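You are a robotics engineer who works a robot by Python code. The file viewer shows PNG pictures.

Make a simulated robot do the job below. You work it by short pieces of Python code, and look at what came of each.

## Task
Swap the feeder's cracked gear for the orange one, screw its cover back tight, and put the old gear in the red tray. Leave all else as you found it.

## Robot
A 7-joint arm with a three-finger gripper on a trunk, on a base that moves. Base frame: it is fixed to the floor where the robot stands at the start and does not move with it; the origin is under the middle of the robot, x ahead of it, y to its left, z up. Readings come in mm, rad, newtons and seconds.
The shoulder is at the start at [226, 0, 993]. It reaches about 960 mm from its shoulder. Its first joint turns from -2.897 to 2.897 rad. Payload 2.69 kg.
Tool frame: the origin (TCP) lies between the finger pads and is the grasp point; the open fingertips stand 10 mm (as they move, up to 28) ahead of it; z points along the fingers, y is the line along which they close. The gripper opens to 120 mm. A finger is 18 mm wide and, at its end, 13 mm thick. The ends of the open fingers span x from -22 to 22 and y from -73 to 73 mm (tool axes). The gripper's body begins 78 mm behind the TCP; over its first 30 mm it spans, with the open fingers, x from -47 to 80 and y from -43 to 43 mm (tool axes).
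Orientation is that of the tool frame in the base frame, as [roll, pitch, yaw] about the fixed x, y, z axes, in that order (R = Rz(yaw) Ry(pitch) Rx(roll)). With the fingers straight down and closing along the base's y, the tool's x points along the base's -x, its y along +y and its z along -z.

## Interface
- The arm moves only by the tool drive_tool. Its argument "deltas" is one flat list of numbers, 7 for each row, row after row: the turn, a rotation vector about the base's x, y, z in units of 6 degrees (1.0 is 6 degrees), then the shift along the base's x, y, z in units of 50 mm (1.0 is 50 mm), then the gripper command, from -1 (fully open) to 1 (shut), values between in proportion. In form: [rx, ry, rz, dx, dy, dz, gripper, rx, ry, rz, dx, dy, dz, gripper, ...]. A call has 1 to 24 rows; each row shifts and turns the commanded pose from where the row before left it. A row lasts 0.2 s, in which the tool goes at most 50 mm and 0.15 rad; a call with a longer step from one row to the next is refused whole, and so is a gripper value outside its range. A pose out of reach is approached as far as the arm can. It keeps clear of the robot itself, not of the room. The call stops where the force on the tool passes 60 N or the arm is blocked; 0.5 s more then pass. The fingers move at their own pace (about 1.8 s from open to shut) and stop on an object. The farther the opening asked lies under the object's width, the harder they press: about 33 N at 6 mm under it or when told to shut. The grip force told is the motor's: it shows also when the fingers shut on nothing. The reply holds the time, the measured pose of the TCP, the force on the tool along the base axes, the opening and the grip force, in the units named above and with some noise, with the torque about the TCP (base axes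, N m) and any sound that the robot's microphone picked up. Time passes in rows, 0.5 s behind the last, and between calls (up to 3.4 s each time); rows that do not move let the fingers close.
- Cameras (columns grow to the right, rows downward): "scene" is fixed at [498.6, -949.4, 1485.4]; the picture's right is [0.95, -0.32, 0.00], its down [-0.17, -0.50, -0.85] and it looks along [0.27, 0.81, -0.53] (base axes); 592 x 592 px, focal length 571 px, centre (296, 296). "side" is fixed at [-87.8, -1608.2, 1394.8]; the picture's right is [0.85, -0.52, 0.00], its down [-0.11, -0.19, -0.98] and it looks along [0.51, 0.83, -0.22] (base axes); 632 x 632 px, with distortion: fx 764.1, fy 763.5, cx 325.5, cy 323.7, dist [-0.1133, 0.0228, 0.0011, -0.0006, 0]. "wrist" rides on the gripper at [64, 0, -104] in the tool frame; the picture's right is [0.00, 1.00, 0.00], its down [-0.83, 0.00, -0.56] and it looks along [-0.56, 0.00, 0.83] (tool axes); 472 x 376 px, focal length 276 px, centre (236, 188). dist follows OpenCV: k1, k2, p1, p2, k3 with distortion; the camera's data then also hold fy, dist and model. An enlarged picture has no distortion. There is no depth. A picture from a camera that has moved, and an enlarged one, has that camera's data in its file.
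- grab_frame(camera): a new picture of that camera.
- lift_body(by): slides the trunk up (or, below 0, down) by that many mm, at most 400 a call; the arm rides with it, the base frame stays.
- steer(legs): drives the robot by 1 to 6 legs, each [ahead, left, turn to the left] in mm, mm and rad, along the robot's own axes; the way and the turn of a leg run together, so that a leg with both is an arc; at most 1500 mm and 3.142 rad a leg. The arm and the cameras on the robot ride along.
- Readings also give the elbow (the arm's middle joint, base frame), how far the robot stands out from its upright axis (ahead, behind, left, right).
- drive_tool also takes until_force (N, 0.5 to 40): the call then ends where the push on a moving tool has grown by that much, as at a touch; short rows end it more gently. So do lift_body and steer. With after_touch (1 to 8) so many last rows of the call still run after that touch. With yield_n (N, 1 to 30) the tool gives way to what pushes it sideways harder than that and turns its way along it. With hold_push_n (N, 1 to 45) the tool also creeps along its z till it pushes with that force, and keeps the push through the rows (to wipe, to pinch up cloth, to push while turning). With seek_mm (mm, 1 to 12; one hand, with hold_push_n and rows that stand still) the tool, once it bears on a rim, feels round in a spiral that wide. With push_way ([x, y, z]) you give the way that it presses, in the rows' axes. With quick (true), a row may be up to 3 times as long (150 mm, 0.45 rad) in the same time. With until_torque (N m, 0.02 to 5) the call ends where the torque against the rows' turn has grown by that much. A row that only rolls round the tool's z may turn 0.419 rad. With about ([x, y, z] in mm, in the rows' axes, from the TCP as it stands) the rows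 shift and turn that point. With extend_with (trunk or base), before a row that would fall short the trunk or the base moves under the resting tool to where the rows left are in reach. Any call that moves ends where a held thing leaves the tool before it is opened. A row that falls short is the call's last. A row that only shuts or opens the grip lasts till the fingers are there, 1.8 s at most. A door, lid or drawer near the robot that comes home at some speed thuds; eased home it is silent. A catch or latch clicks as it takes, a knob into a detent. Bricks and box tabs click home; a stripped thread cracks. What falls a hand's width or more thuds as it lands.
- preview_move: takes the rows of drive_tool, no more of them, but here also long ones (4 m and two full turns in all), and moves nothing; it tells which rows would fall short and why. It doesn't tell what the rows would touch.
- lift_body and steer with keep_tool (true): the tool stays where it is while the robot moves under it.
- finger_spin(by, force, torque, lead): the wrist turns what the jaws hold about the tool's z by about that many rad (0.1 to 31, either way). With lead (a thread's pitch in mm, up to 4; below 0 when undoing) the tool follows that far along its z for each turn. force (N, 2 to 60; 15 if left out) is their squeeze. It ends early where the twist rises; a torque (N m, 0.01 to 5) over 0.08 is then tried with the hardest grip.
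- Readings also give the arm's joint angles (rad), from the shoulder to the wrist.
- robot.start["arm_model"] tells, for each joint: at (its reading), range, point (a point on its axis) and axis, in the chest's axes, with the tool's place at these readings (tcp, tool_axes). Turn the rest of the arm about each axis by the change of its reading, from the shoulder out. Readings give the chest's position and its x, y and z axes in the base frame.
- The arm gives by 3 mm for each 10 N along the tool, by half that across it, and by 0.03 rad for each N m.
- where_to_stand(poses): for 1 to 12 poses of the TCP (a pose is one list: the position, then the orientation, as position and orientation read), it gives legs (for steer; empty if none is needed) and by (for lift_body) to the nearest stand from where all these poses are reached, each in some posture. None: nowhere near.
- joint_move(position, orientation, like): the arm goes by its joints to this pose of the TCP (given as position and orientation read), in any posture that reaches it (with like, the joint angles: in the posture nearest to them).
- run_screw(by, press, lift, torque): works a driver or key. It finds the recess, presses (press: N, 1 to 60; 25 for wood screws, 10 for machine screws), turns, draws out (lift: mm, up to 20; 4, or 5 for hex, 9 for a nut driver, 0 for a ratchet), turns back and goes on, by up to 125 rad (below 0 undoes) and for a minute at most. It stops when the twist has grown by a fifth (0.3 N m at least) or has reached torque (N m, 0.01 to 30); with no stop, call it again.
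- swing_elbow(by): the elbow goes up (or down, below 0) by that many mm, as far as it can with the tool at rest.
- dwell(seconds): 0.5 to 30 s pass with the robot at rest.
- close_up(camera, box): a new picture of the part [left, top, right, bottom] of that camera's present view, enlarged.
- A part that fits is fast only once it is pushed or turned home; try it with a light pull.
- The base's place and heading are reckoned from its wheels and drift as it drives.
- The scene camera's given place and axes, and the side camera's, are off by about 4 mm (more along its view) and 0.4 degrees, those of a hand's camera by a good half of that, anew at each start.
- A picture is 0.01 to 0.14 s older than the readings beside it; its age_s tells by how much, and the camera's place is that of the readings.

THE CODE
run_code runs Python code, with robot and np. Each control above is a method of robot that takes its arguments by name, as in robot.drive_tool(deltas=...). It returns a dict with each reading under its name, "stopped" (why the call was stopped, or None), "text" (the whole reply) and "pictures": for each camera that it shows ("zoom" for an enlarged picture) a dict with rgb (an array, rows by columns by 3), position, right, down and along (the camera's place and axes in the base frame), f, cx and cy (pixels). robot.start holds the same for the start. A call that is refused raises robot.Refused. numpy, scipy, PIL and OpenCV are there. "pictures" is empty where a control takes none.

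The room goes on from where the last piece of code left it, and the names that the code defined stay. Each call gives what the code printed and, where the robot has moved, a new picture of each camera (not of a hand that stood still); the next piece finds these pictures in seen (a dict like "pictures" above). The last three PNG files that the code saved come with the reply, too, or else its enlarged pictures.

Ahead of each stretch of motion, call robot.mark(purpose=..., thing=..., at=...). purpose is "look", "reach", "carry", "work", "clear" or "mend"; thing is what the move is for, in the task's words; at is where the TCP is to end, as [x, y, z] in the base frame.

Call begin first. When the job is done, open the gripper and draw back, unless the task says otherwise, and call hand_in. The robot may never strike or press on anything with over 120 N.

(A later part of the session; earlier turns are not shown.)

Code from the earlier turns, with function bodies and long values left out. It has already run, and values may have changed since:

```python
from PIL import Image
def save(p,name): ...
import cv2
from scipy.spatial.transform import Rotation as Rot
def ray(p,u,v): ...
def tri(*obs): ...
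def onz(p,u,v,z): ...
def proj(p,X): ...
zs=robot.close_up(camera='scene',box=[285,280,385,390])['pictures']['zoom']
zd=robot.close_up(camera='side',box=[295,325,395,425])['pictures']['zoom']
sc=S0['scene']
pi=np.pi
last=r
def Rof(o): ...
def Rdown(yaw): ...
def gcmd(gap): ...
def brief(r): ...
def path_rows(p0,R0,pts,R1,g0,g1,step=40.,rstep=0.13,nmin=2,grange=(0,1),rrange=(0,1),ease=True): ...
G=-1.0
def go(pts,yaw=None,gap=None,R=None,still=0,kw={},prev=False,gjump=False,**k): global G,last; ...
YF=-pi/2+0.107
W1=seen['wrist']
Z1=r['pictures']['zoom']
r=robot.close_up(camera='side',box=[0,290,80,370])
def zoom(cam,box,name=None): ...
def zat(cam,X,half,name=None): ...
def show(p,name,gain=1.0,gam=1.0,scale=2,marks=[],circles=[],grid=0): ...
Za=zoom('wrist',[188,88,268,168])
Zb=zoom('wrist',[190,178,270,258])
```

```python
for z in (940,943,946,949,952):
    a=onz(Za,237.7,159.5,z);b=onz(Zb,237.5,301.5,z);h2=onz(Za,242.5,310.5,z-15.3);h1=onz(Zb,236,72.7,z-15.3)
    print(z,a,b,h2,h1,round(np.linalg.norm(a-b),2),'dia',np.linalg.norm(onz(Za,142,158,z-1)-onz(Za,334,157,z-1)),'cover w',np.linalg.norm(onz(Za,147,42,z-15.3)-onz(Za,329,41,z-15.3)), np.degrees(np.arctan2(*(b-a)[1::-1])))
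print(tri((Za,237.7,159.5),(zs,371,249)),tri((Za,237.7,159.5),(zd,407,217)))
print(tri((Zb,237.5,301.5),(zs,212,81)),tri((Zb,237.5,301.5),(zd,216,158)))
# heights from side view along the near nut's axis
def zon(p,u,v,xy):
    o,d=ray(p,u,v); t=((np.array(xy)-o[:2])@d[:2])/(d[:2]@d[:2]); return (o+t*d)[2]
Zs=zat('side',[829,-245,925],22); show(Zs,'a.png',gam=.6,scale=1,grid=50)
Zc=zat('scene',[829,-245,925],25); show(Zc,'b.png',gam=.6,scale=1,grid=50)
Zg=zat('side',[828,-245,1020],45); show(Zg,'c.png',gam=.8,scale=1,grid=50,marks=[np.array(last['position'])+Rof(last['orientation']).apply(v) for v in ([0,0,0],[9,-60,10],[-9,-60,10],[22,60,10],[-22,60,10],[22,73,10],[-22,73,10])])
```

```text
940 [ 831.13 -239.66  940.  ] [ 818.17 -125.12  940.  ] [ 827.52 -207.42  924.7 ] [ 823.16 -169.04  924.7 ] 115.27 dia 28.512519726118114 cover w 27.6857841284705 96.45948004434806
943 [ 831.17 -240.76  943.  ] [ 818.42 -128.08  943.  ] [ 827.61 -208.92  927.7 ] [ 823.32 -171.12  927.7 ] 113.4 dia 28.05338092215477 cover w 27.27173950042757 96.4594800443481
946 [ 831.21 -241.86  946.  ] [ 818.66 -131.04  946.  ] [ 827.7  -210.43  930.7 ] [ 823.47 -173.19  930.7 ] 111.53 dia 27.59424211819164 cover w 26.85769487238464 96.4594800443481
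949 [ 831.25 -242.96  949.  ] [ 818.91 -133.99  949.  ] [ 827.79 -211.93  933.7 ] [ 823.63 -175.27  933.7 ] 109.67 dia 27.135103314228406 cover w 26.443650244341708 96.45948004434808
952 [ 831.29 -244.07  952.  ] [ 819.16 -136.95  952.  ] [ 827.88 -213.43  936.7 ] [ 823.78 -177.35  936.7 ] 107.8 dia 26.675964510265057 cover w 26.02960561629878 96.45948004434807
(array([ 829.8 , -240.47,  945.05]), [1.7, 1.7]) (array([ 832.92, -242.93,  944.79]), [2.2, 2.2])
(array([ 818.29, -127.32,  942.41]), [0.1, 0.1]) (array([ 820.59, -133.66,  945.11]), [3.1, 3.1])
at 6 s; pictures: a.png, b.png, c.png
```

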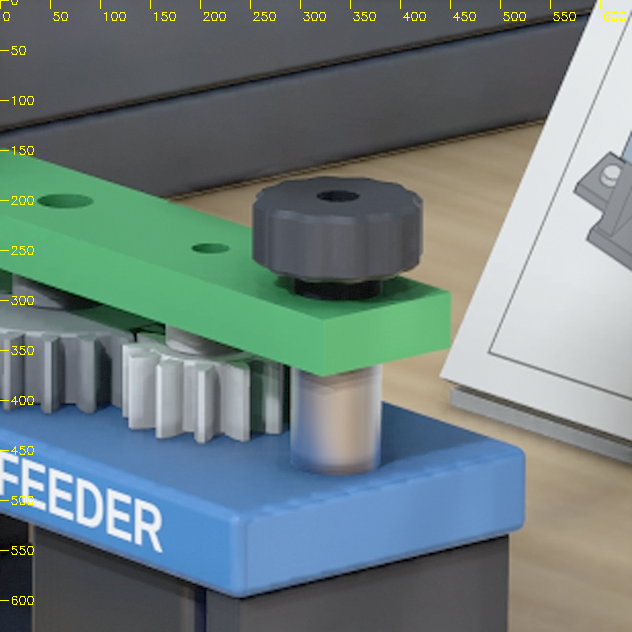

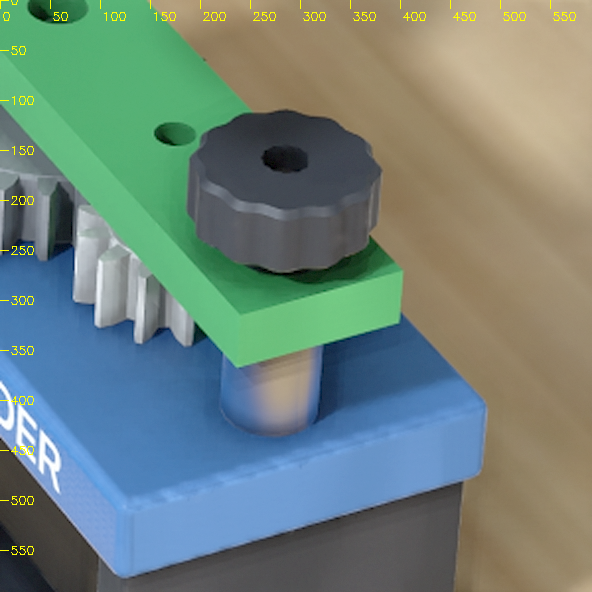

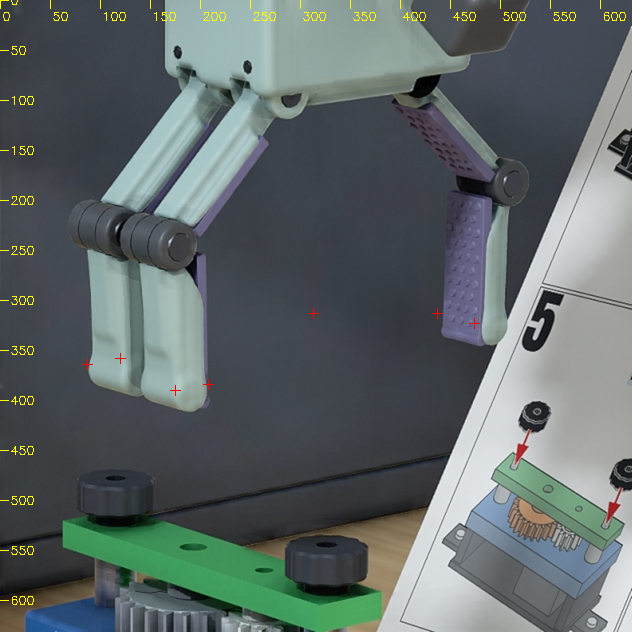

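```python
robot.mark(purpose='reach',thing='near thumb nut of the cover',at=[831.2,-243,965])
go([[831.2,-243,984]],yaw=-pi/2+0.113,gap=40,nmin=6,gjump=True)
def tcpR(): return np.array(last['position']),Rof(last['orientation'])
def tpt(v):
    p,R=tcpR(); return p+R.apply(v)
Za2=zoom('wrist',[156,100,316,228]); show(Za2,'a.png',gam=.6,grid=50)
Zs2=zat('side',[831,-243,965],26); show(Zs2,'b.png',gam=.6,scale=1,grid=50)
Zc2=zat('scene',[831,-243,965],36); show(Zc2,'c.png',gam=.6,scale=1,grid=50)
```

```text
t 7.6 pos [831.1, -242.6, 982.8] ori [-3.14, -0.004, -1.459] F [-0.3, 0.2, -0.4] T [0.0, 0.0, 0.01] gap 40.2 grip 0.1 stop None
  q [-0.988, 1.908, 1.182, 1.932, 1.107, 1.787, 0.394] elbow [634.5, 49.8, 1123.0] chest [322.6, -211.5, 992.6]
  >> joints allow a turn about the tool's z of: [2.618, -3.491]
at 8 s; pictures: scene, wrist, side, a.png, b.png, c.png
```

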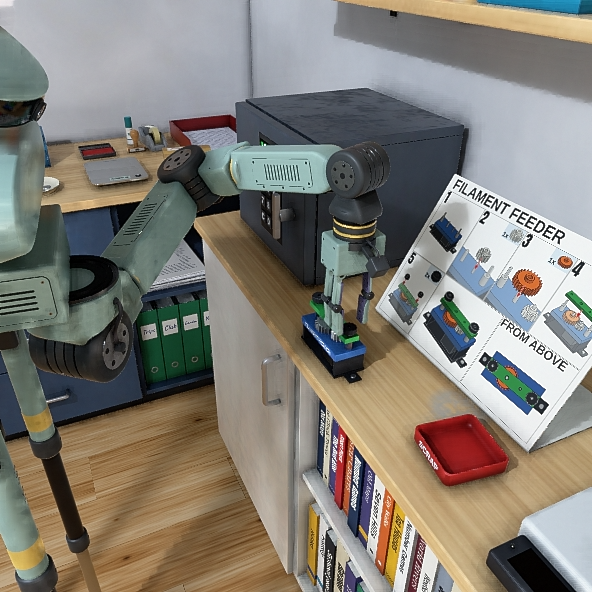

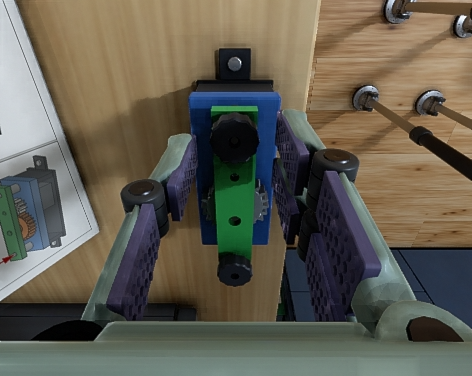

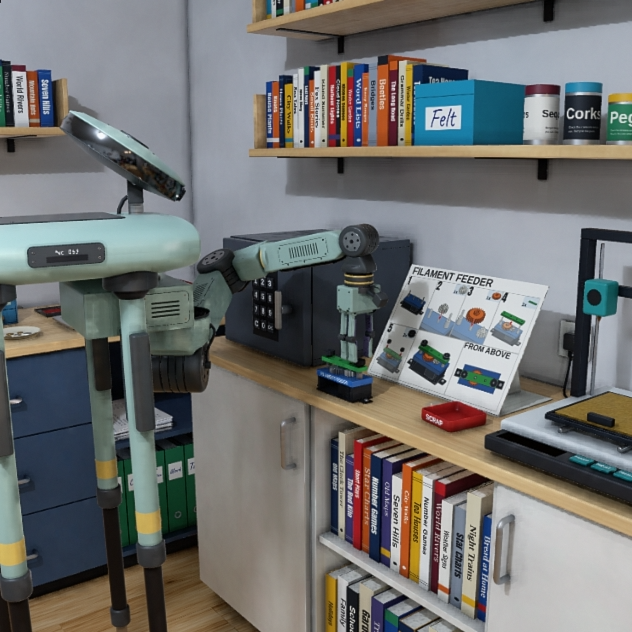

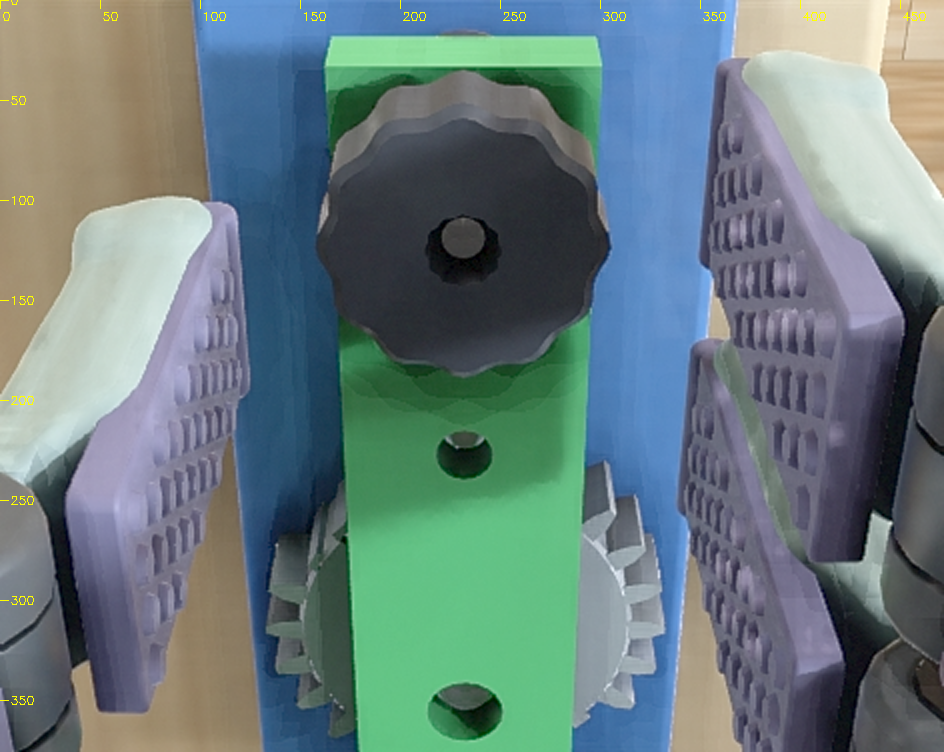

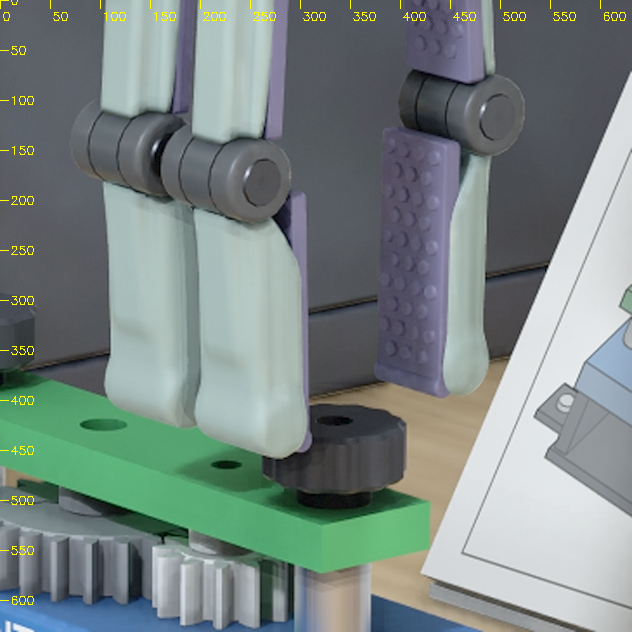

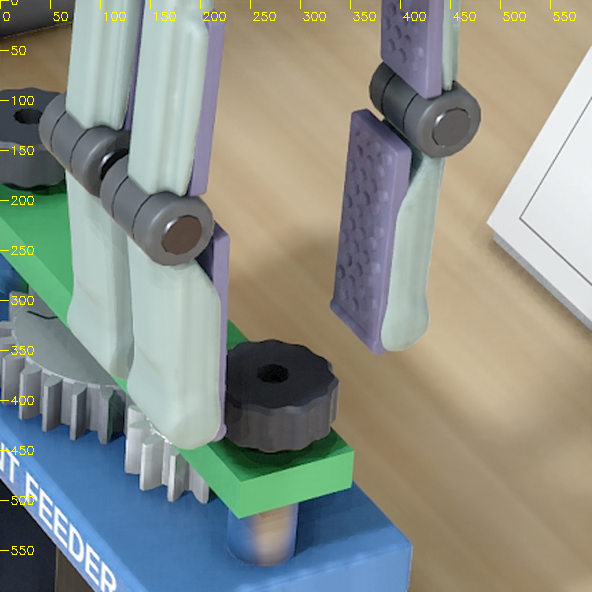

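```python
n,_=tri((Zs2,335,421),(Zc2,272,374));a,e1=tri((Zs2,376,376),(Zc2,331,307));b,e2=tri((Zs2,438,396),(Zc2,377,352));c,e3=tri((Zs2,311,449),(Zc2,227,438))
p,R=tcpR()
for nm,X in (('a',a),('b',b),('c',c)): print(nm,X,R.inv().apply(X-n))
print(n,_,e1,e2,e3)
print('wrist tri',tri((Za,237.7,159.5),(Za2,231.5,124.7)),tri((Zb,236,72.7),(Za2,232.5,356)),tri((Za,242.5,310.5),(Za2,232.3,227.5)))
for z in (946,948,950,952):
    print(z,onz(Za2,231.5,124.7,z),onz(Za2,232.3,227.5,z-15.3),onz(Za2,232.5,356,z-15.3),np.linalg.norm(onz(Za2,158,122,z-1)-onz(Za2,305,122,z-1)))
# finger tip corners seen by the wrist camera, in the tool frame
for zt in (25,27,29):
  out=[]
  for uv in [(118,103),(125,196),(358,31),(350,133),(346,172),(339,256)]:
    o,d=ray(Za2,*uv); o=R.inv().apply(o-p); d=R.inv().apply(d); out.append((o+d*(zt-o[2])/d[2])[:2])
  print(zt,np.array(out).ravel())
print('cam in tool',R.inv().apply(Za2['position']-p),R.inv().apply(Za2['along']),R.inv().apply(Za2['right']))
```

```text
a [ 849.29 -229.99  948.42] [-13.03 -21.02  -2.3 ]
b [ 851.78 -246.97  948.01] [  4.12 -21.59  -1.81]
c [ 811.61 -265.03  948.05] [17.58 20.33 -1.87]
[ 829.86 -245.3   946.15] [3.9, 3.9] [3.9, 3.9] [3.6, 3.6] [3.6, 3.6]
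wrist tri (array([ 831.52, -241.95,  946.6 ]), [0.3, 0.3]) (array([ 824.14, -177.72,  937.4 ]), [0.3, 0.3]) (array([ 828.15, -212.8 ,  935.67]), [0.3, 0.3])
946 [ 831.79 -241.55  946.  ] [ 828.13 -209.66  930.7 ] [ 823.85 -171.92  930.7 ] 27.900087800864096
948 [ 831.88 -242.44  948.  ] [ 828.26 -210.88  932.7 ] [ 824.03 -173.62  932.7 ] 27.50878222160941
950 [ 831.97 -243.34  950.  ] [ 828.39 -212.09  934.7 ] [ 824.22 -175.31  934.7 ] 27.11747664235461
952 [ 832.06 -244.24  952.  ] [ 828.51 -213.31  936.7 ] [ 824.4  -177.01  936.7 ] 26.72617106309992
25 [  8.23 -20.02  -9.91 -20.17  20.74  19.79   2.73  19.94  -4.9   19.84 -23.01  19.91]
27 [  7.38 -20.33 -11.04 -20.48  20.08  20.09   1.8   20.25  -5.95  20.15 -24.35  20.22]
29 [  6.53 -20.63 -12.17 -20.79  19.43  20.4    0.86  20.57  -7.01  20.46 -25.68  20.53]
cam in tool [  63.31   -0.15 -104.55] [-0.56  0.    0.83] [ 0.  1. -0.]
at 8 s; pictures: none, as the robot has not moved
```

```python
print('nut dia side',172/Zs['f']*np.linalg.norm(np.array([829,-245,945])-Zs['position']),'scene',194/Zc['f']*np.linalg.norm(np.array([829,-245,945])-Zc['position']))
go([[832.0,-246.6,980],[832.0,-246.6,970.5]],yaw=-pi/2+0.113,gap=36,nmin=4)
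Za3=zoom('wrist',[156,110,316,238]); show(Za3,'a.png',gam=.6,grid=50)
Zs3=zat('side',[831,-243,955],26); show(Zs3,'b.png',gam=.6,scale=1,grid=50)
Zc3=zat('scene',[831,-243,955],36); show(Zc3,'c.png',gam=.6,scale=1,grid=50)
```

```text
nut dia side 26.769112582844947 scene 27.192240048222736
t 8.6 pos [830.7, -247.7, 971.3] ori [-3.139, 0.004, -1.461] F [0.5, -0.4, 0.2] T [0.0, -0.04, 0.01] gap 36.8 grip 0.1 stop None
  q [-0.977, 1.901, 1.204, 1.953, 1.124, 1.77, 0.375] elbow [639.1, 45.3, 1121.5] chest [322.6, -211.6, 992.6]
  >> joints allow a turn about the tool's z of: [2.618, -3.491]
at 9 s; pictures: scene, wrist, side, a.png, b.png, c.png
```

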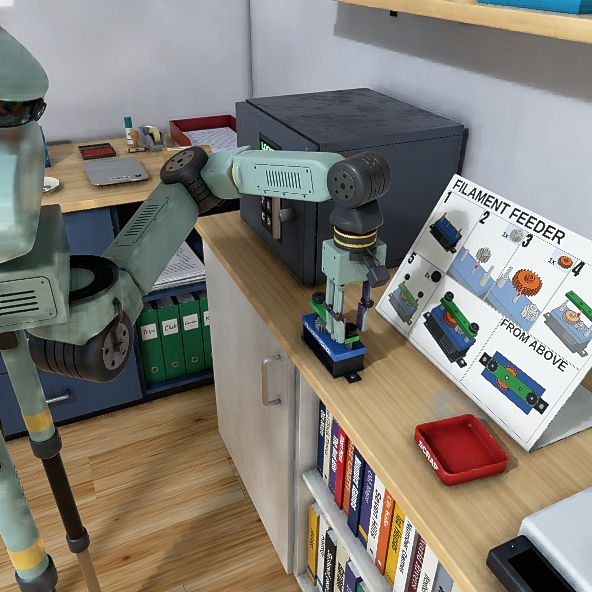

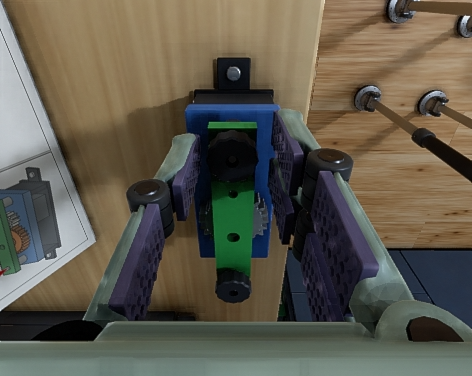

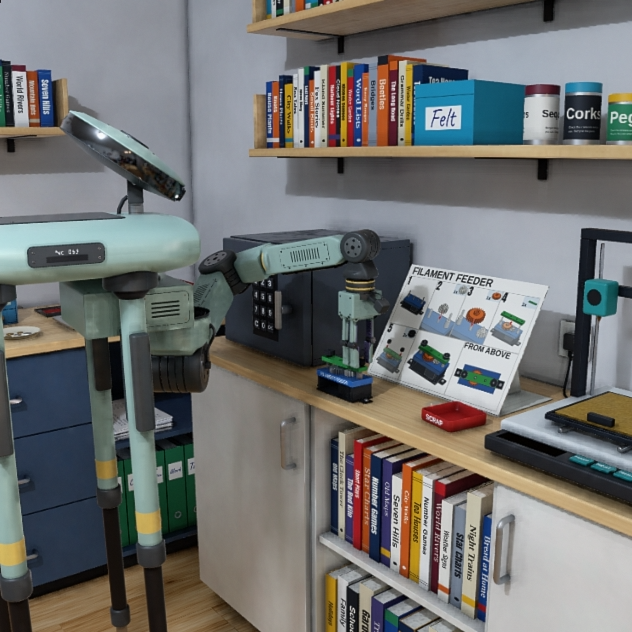

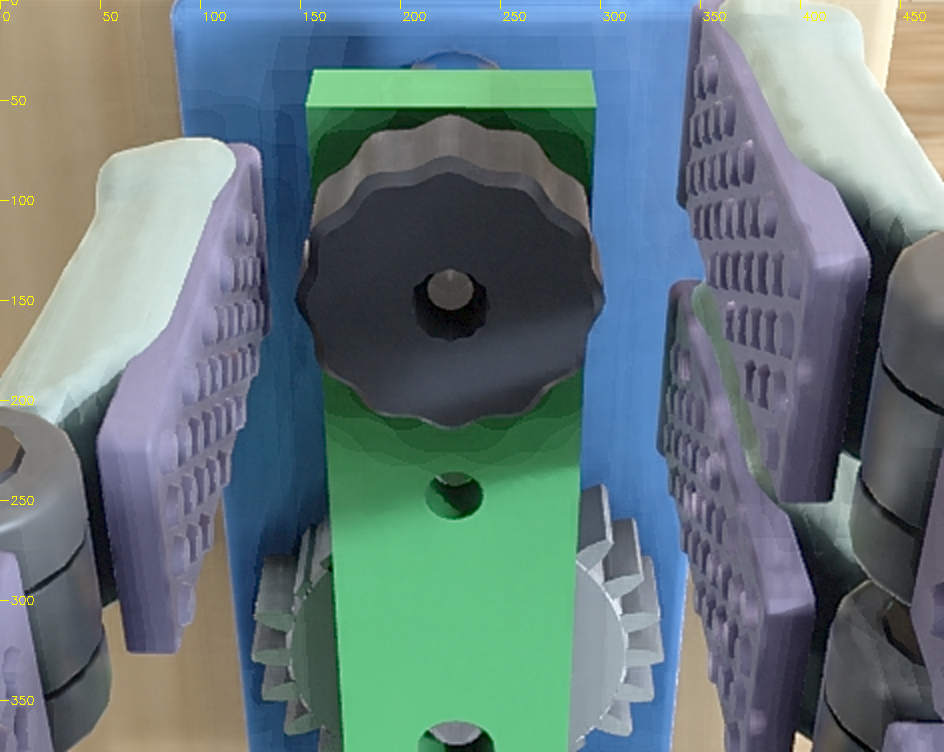

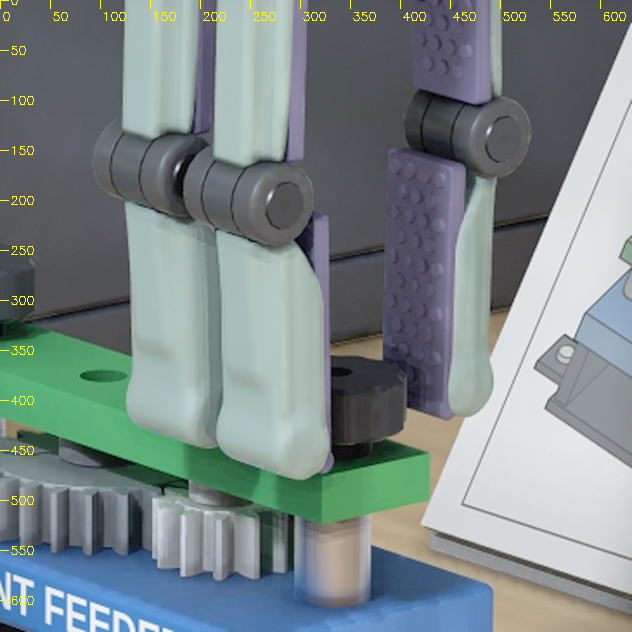

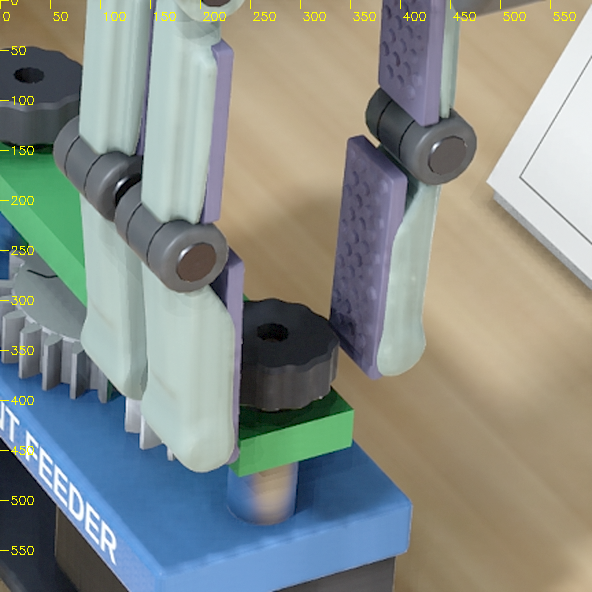

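```python
CAMOFF=np.array([3.8,0.1,-2.8])
def camR(p):
    # tool rotation implied by the wrist camera's axes
    Cb=np.array([p['right'],p['down'],p['along']]).T
    return Cb@np.linalg.inv(CT)
p,R=tcpR()
CT=R.inv().as_matrix()@np.array([Za3['right'],Za3['down'],Za3['along']]).T
print(CT, R.inv().apply(Za3['position']-p))
print(Rof([3.141,-0.004,-1.461]).inv().apply(Za['position']-np.array([828.0,-245.2,1020.5])))
def cor(p):
    q=dict(p); q['position']=np.array(p['position'])+camR(p)@CAMOFF; return q
for nm,Z,uv in (('1',Za,(237.7,159.5)),('2',Za2,(231.5,124.7)),('3',Za3,(225.5,152))):
    print(nm,onz(cor(Z),*uv,952.8))
print('dia',np.linalg.norm(onz(cor(Za3),148,150,951.8)-onz(cor(Za3),302.5,149,951.8)))
print('nut in tool',R.inv().apply(onz(cor(Za3),225.5,152,952.8)-p))
print('far nut',onz(cor(Zb),237.5,301.5,952.8),'hole1',onz(cor(Zb),236,72.7,937.5),onz(cor(Za2),232.5,356,937.5))
a,e1=tri((Zs3,384,398),(Zc3,328,333));b,e2=tri((Zs3,446,418),(Zc3,374,378));c,e3=tri((Zs3,333,468),(Zc3,240,461));n,_=tri((Zs3,335,372),(Zc3,270,333))
for nm,X in (('a',a),('b',b),('c',c)): print(nm,X,R.inv().apply(X-n))
```

```text
[[ 0.01 -0.83 -0.56]
 [ 1.    0.    0.  ]
 [ 0.   -0.56  0.83]] [  64.55   -0.05 -104.26]
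[  63.24    1.45 -104.55]
1 [ 831.57 -247.1   952.8 ]
2 [ 832.28 -247.11  952.8 ]
3 [ 832.21 -247.65  952.8 ]
dia 27.240910675857616
nut in tool [ 0.19 -1.46 18.5 ]
far nut [ 819.3  -138.73  952.8 ] hole1 [ 823.98 -179.72  937.5 ] [ 824.52 -179.07  937.5 ]
a [ 846.5  -236.73  936.79] [ -7.01 -17.97   9.69]
b [ 849.1  -253.48  936.42] [  9.92 -18.71   9.99]
c [ 812.36 -271.19  936.68] [23.5  19.74  9.58]
at 9 s; pictures: none, as the robot has not moved
```

```python
def rel(d,gap=None,n=1,still=0,rv=(0,0,0),**kw):
    global last,G
    if gap is not None: G=gcmd(gap)
    rows=(list(np.array(rv)/np.radians(6)/n)+list(np.array(d,float)/50/n)+[G])*n+[0,0,0,0,0,0,G]*still
    last=robot.drive_tool(deltas=[float(v) for v in rows],**kw); brief(last); return last
rel([1.4,0.6,-0.3],gap=31,n=2)
robot.mark(purpose='work',thing='near thumb nut of the cover',at=[832,-247,973])
last=robot.finger_spin(by=-6.28,force=25,torque=1.0,lead=-1.5); brief(last)
Zs4=zat('side',[831,-243,955],26); show(Zs4,'b.png',gam=.6,scale=1,grid=50)
Zc4=zat('scene',[831,-243,955],36); show(Zc4,'c.png',gam=.6,scale=1,grid=50)
Za4=zoom('wrist',[156,110,316,238]); show(Za4,'a.png',gam=.6,grid=50)
```

```text
t 9.7 pos [832.9, -247.6, 970.5] ori [3.135, 0.009, -1.461] F [-0.1, -0.5, 0.3] T [0.02, 0.01, 0.01] gap 31.1 grip 0.1 stop None
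  q [-0.969, 1.902, 1.213, 1.941, 1.124, 1.773, 0.38] elbow [642.4, 46.4, 1120.5] chest [322.7, -211.6, 992.6]
  >> joints allow a turn about the tool's z of: [2.618, -3.491]
t 41.9 pos [833.4, -245.4, 972.0] ori [3.134, 0.01, -1.469] F [0.8, 0.2, -0.7] T [0.0, -0.02, 0.01] gap 38.2 grip 0.0 stop None
  q [-0.976, 1.915, 1.213, 1.934, 1.11, 1.772, 0.398] elbow [639.8, 44.5, 1123.4] chest [322.7, -212.7, 991.1]
  >> mean force: [-0.03, 0.14, 0.05]
  >> fingers rolled: -6.283
  >> strokes: 4
at 42 s; pictures: scene, wrist, side, b.png, c.png, a.png
```

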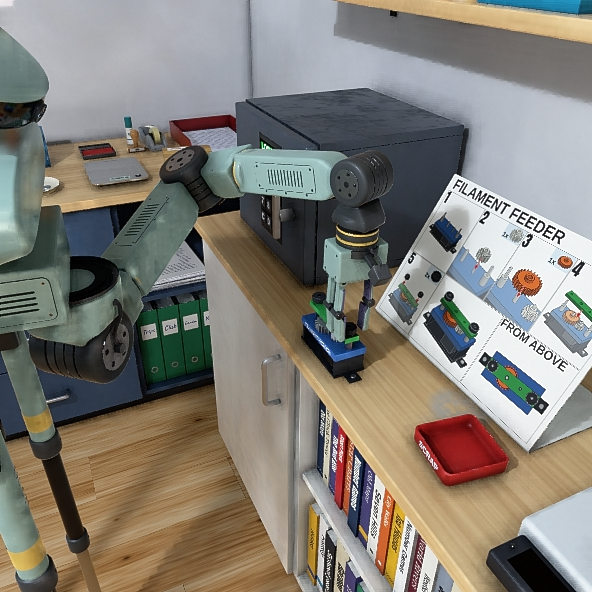

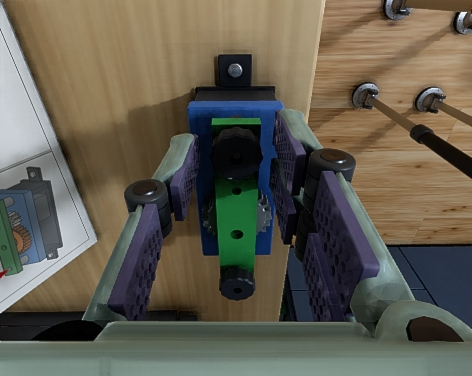

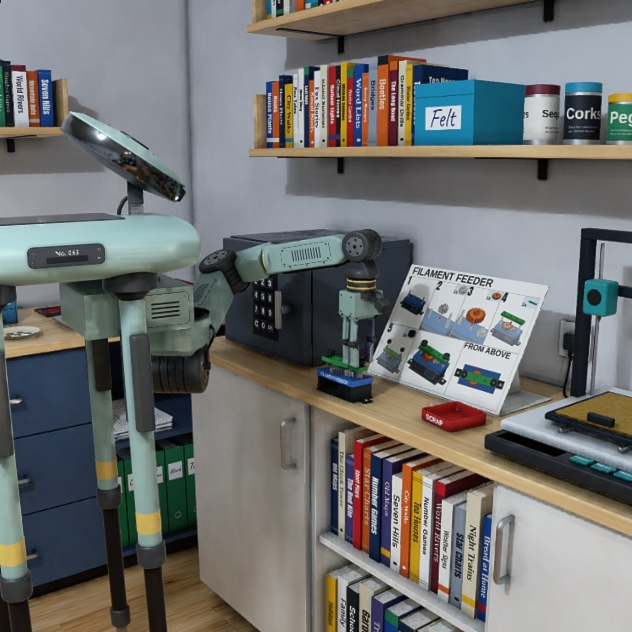

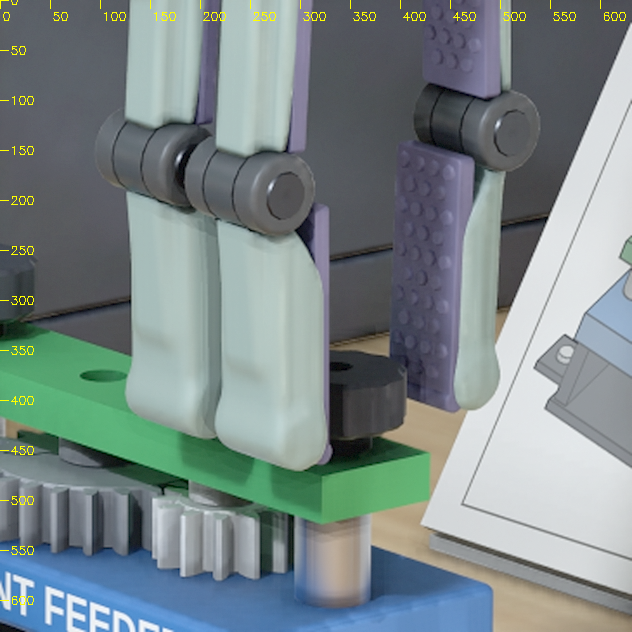

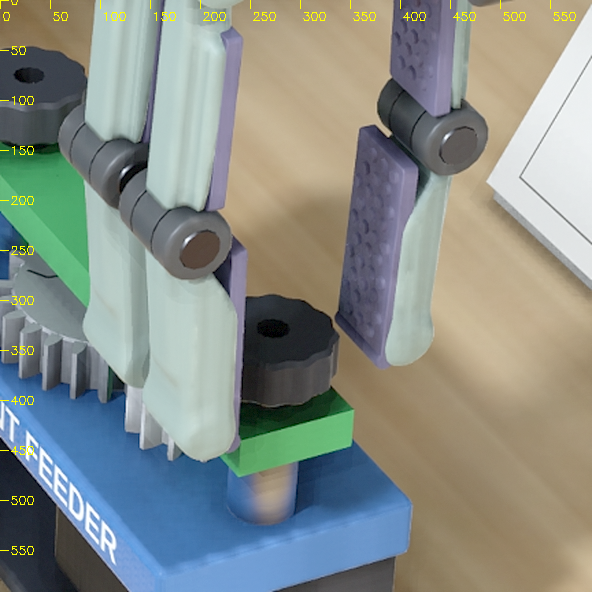

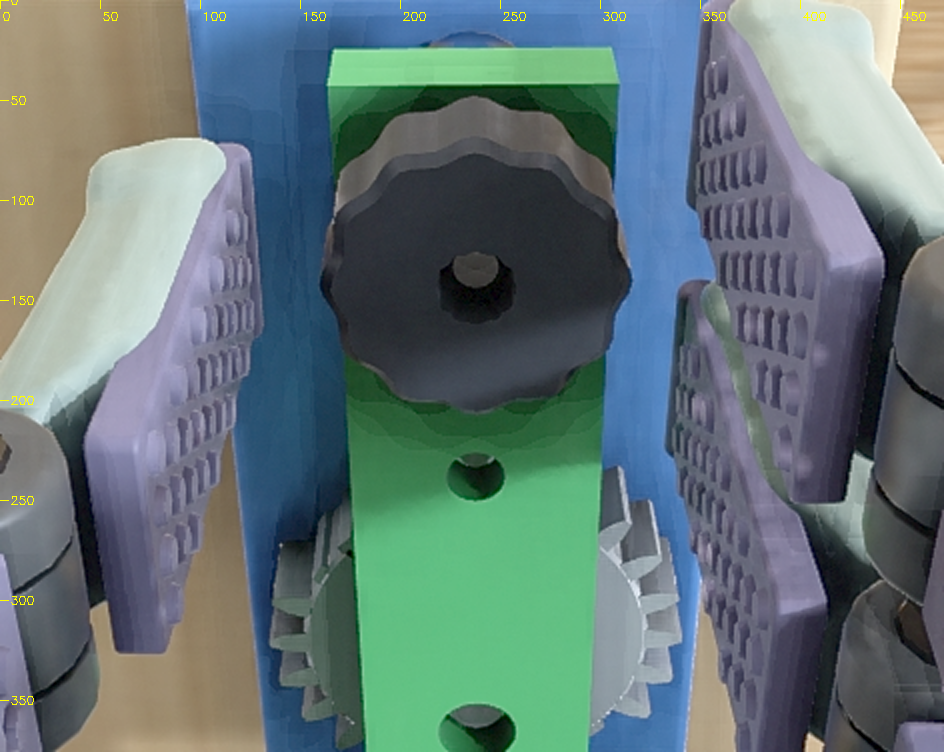

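```python
import time; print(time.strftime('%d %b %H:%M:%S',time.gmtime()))
last=robot.finger_spin(by=-31,force=20,lead=-1.0); brief(last)
Zs4=zat('side',[831,-243,955],26); show(Zs4,'b.png',gam=.6,scale=1,grid=50)
Za4=zoom('wrist',[156,110,316,238]); show(Za4,'a.png',gam=.6,grid=50)
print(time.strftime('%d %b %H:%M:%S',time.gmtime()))
```

```text
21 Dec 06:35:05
t 105.2 pos [831.4, -244.8, 974.8] ori [3.139, 0.009, -1.046] F [0.2, -0.4, 0.7] T [0.03, -0.01, 0.02] gap 38.2 grip 0.0 stop None
  q [-0.867, 1.681, 1.058, 1.936, 1.257, 2.011, -0.126] elbow [676.1, 35.4, 1050.9] chest [322.1, -212.9, 992.2]
  >> mean force: [-0.01, -0.11, 0.06]
  >> fingers rolled: -12.985
  >> strokes: 6
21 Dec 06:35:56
at 105 s; pictures: scene, wrist, side, b.png, a.png
```

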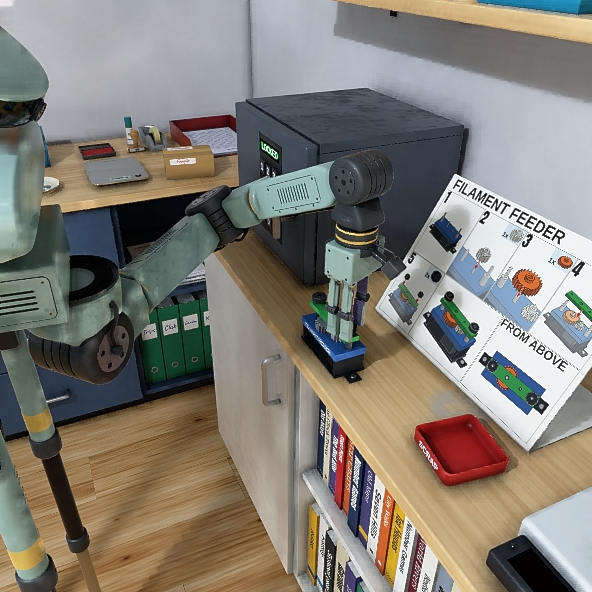

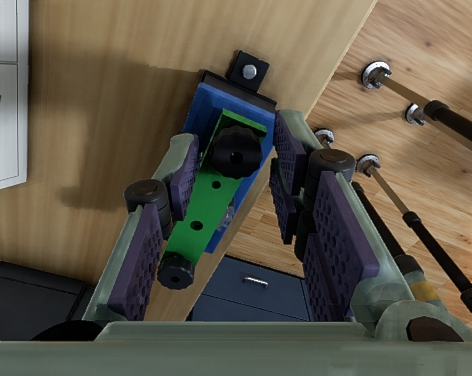

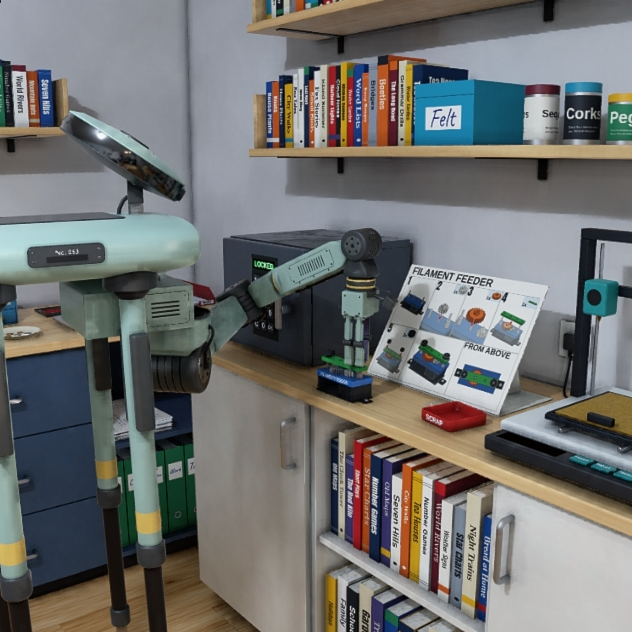

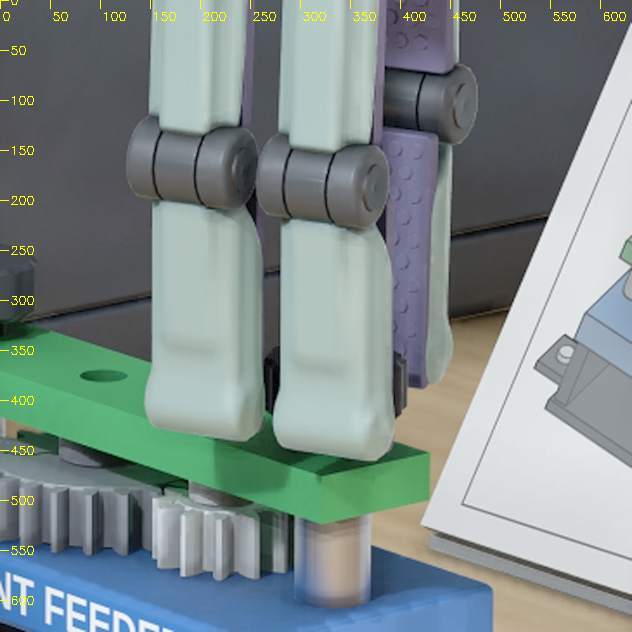

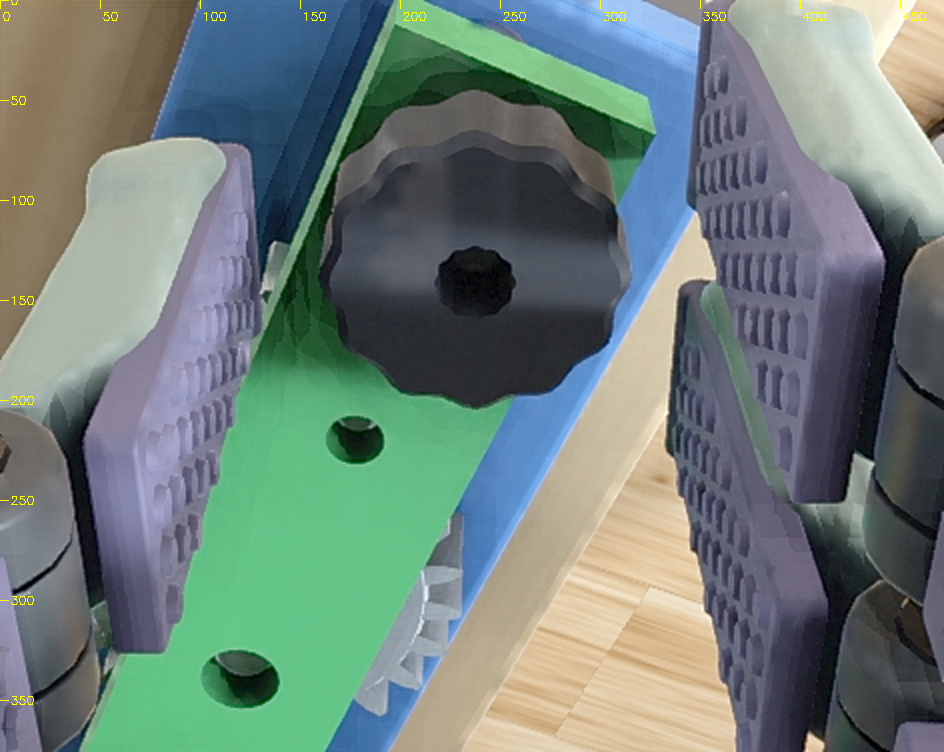

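```python
print(last['text'])
p,R=tcpR(); print('nut in tool',R.inv().apply(onz(cor(Za4),237.5,141,955.9)-p), onz(cor(Za4),237.5,141,955.9))
rel([0.7,-2.0,-0.7],gap=32,n=2,rv=[-0.004,-0.003,0])
last=robot.finger_spin(by=-31,force=20,lead=-1.0); brief(last)
Zs4=zat('side',[831,-243,955],26); show(Zs4,'b.png',gam=.6,scale=1,grid=50)
Za4=zoom('wrist',[156,110,316,238]); show(Za4,'a.png',gam=.6,grid=50)
```

```text
t: 105.2
position: [831.4, -244.8, 974.8]
orientation: [3.139, 0.009, -1.046]
contact_force: [0.2, -0.4, 0.7]
mean force: [-0.01, -0.11, 0.06]
wrist_torque: [0.03, -0.01, 0.02]
finger_gap: 38.2
grasp_force: 0.0
joint angles: [-0.867, 1.681, 1.058, 1.936, 1.257, 2.011, -0.126]
elbow: [676.1, 35.4, 1050.9]
trunk travel left (down, up): [-567.0, 46.0]
robot x, y, heading: [196.8, -213.4, -0.005]
stands out: [691.0, 306.0, 325.0, 306.0]
chest position: [322.1, -212.9, 992.2]
chest axes: [[1.0, -0.0044, 0.0], [0.0044, 1.0, 0.0], [0.0, 0.0, 1.0]]
fingers rolled: -12.985
strokes: 6
nut in tool [ 1.11 -0.29 18.89] [ 832.08 -245.49  955.9 ]
t 106.1 pos [834.5, -247.4, 973.9] ori [3.139, 0.009, -1.045] F [0.6, 0.3, 0.2] T [-0.03, 0.01, -0.02] gap 32.1 grip 0.1 stop None
  q [-0.89, 1.745, 1.094, 1.923, 1.218, 1.953, -0.103] elbow [670.2, 40.8, 1066.2] chest [322.2, -212.8, 987.6]
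  >> joints allow a turn about the tool's z of: [3.142, -2.967]
t 170.4 pos [831.8, -246.5, 980.9] ori [3.131, 0.009, -3.077] F [0.1, -0.7, -1.0] T [-0.02, -0.05, 0.0] gap 24.6 grip 32.6 stop it has come off its thread and is still held
  q [-0.909, 1.777, 1.098, 1.934, 1.203, 1.929, 1.934] elbow [663.1, 42.8, 1079.6] chest [322.5, -212.7, 990.2]
  >> fingers rolled: -13.683
  >> strokes: 6
  >> stopped: it has come off its thread and is still held
at 170 s; pictures: scene, wrist, side, b.png, a.png
```

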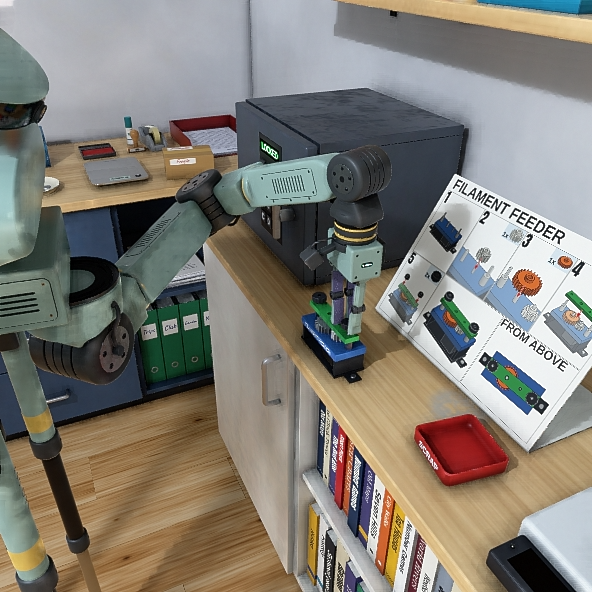

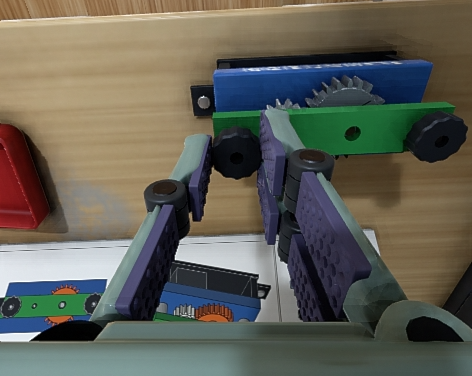

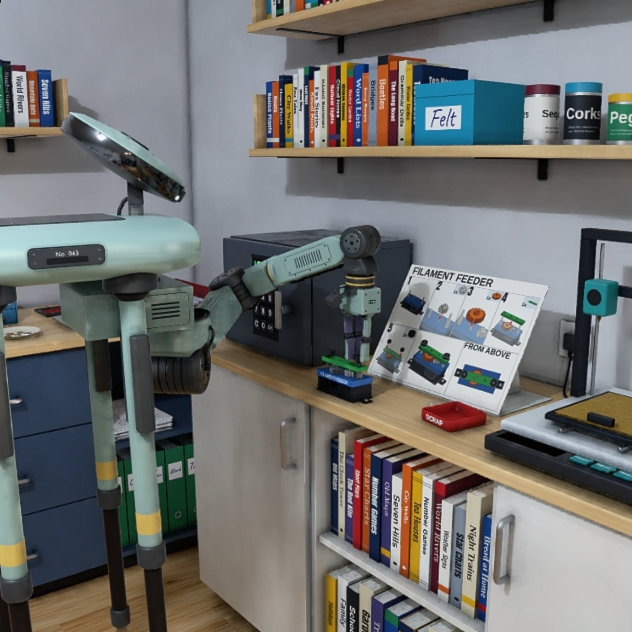

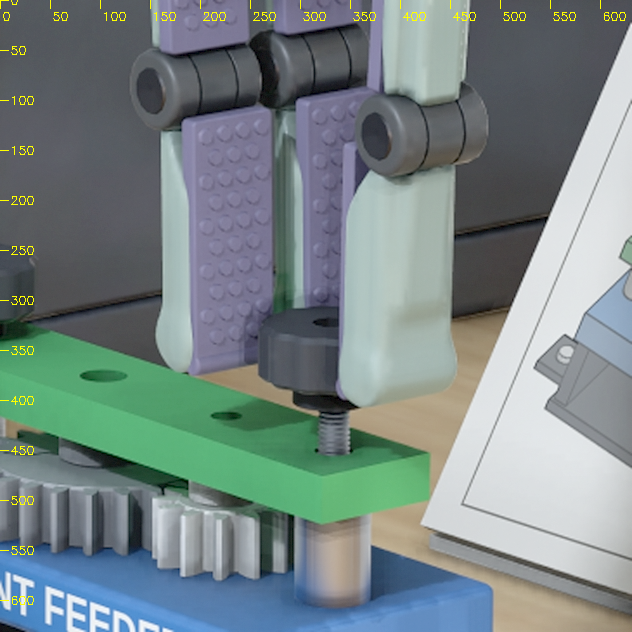

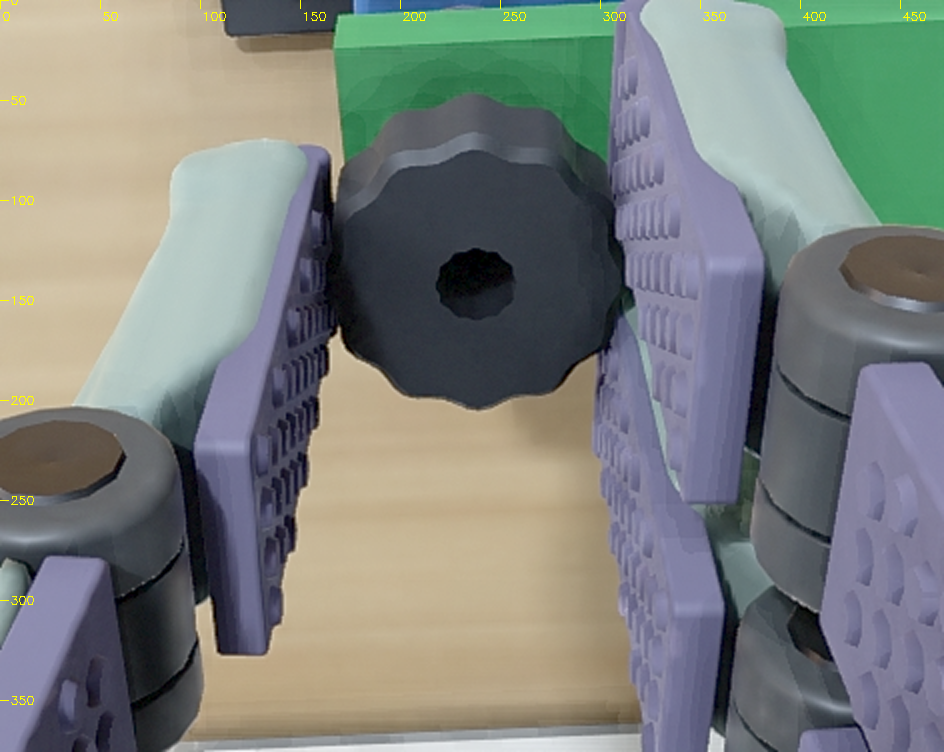

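```python
Za5=zoom('wrist',[330,95,470,207]); show(Za5,'a.png',gam=.6,grid=50); P5=tcpR()
for uv in [(415,426),(470,414),(508,459),(452,475)]: print('tray',onz(sc,*uv,877))
CP,CR=tcpR()
def rebase():
    global CP,CR
    CP,CR=tcpR()
def go(pts,yaw=None,gap=None,R=None,still=0,kw={},prev=False,gjump=False,**k):
    global last,G,CP,CR
    pts=np.atleast_2d(np.array(pts,float))
    g1=G if gap is None else gcmd(gap)
    R1=R if R is not None else (Rdown(yaw) if yaw is not None else CR)
    rows=path_rows(CP,CR,pts,R1,g1 if gjump else G,g1,**k)
    rows+=[0,0,0,0,0,0,g1]*still
    if prev: print(len(rows)//7,robot.preview_move(deltas=rows)['text']); return
    last=robot.drive_tool(deltas=rows,**kw); G=g1; CP=pts[-1].copy(); CR=R1
    if last['stopped']: rebase()
    brief(last); print('  cmd',CP,'err',np.array(last['position'])-CP,'tilt',(Rof(last['orientation'])*CR.inv()).as_rotvec()*1000); return last
def rel(d,gap=None,n=1,still=0,rv=(0,0,0),**kw):
    global last,G,CP,CR
    if gap is not None: G=gcmd(gap)
    rows=(list(np.array(rv)/np.radians(6)/n)+list(np.array(d,float)/50/n)+[G])*n+[0,0,0,0,0,0,G]*still
    last=robot.drive_tool(deltas=[float(v) for v in rows],**kw); CP=CP+np.array(d,float); CR=Rot.from_rotvec(rv)*CR
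    if last['stopped']: rebase()
    brief(last); print('  cmd',CP,'err',np.array(last['position'])-CP); return last
G=1.0
robot.mark(purpose='carry',thing='near thumb nut of the cover',at=[812,-324,890])
go([[831.8,-246.5,1003],[815,-318,990],[812,-324,902]],yaw=pi+0.113,step=22,rrange=(.15,1))
rel([0,0,-20],n=8,until_force=3)
```

```text
tray [ 861.62 -419.48  877.  ]
tray [ 953.13 -423.37  877.  ]
tray [ 953.05 -517.07  877.  ]
tray [ 864.38 -516.93  877.  ]
t 172.7 pos [810.6, -323.4, 903.4] ori [3.137, 0.002, -3.033] F [0.2, 0.6, -1.2] T [-0.03, -0.03, 0.0] gap 24.6 grip 33.3 stop None
  q [-0.815, 1.859, 1.325, 2.059, 1.203, 1.646, 1.735] elbow [680.8, 11.1, 1098.6] chest [321.2, -213.1, 989.9]
  >> joints allow a turn about the tool's z of: [1.222, -4.887]
  cmd [ 812. -324.  902.] err [-1.4  0.6  1.4] tilt [ 4.79 -1.48 -4.4 ]
t 174.2 pos [812.3, -322.8, 892.7] ori [3.137, 0.002, -3.033] F [-0.6, 0.2, 0.9] T [0.03, 0.03, 0.01] gap 24.6 grip 33.7 stop stopped in row 5: the force on the tool changed by as much as was asked; the commanded pose now lies on the row's line, as far along as the tool got
  q [-0.813, 1.847, 1.344, 2.068, 1.222, 1.634, 1.731] elbow [688.7, 12.5, 1095.4] chest [321.2, -213.0, 989.9]
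  >> joints allow a turn about the tool's z of: [1.222, -4.887]
  >> stopped in row 5: the force on the tool changed by as much as was asked; the commanded pose now lies on the row's line, as far along as the tool got
  cmd [ 812.3 -322.8  892.7] err [0. 0. 0.]
at 174 s; pictures: scene, wrist, side, a.png
```

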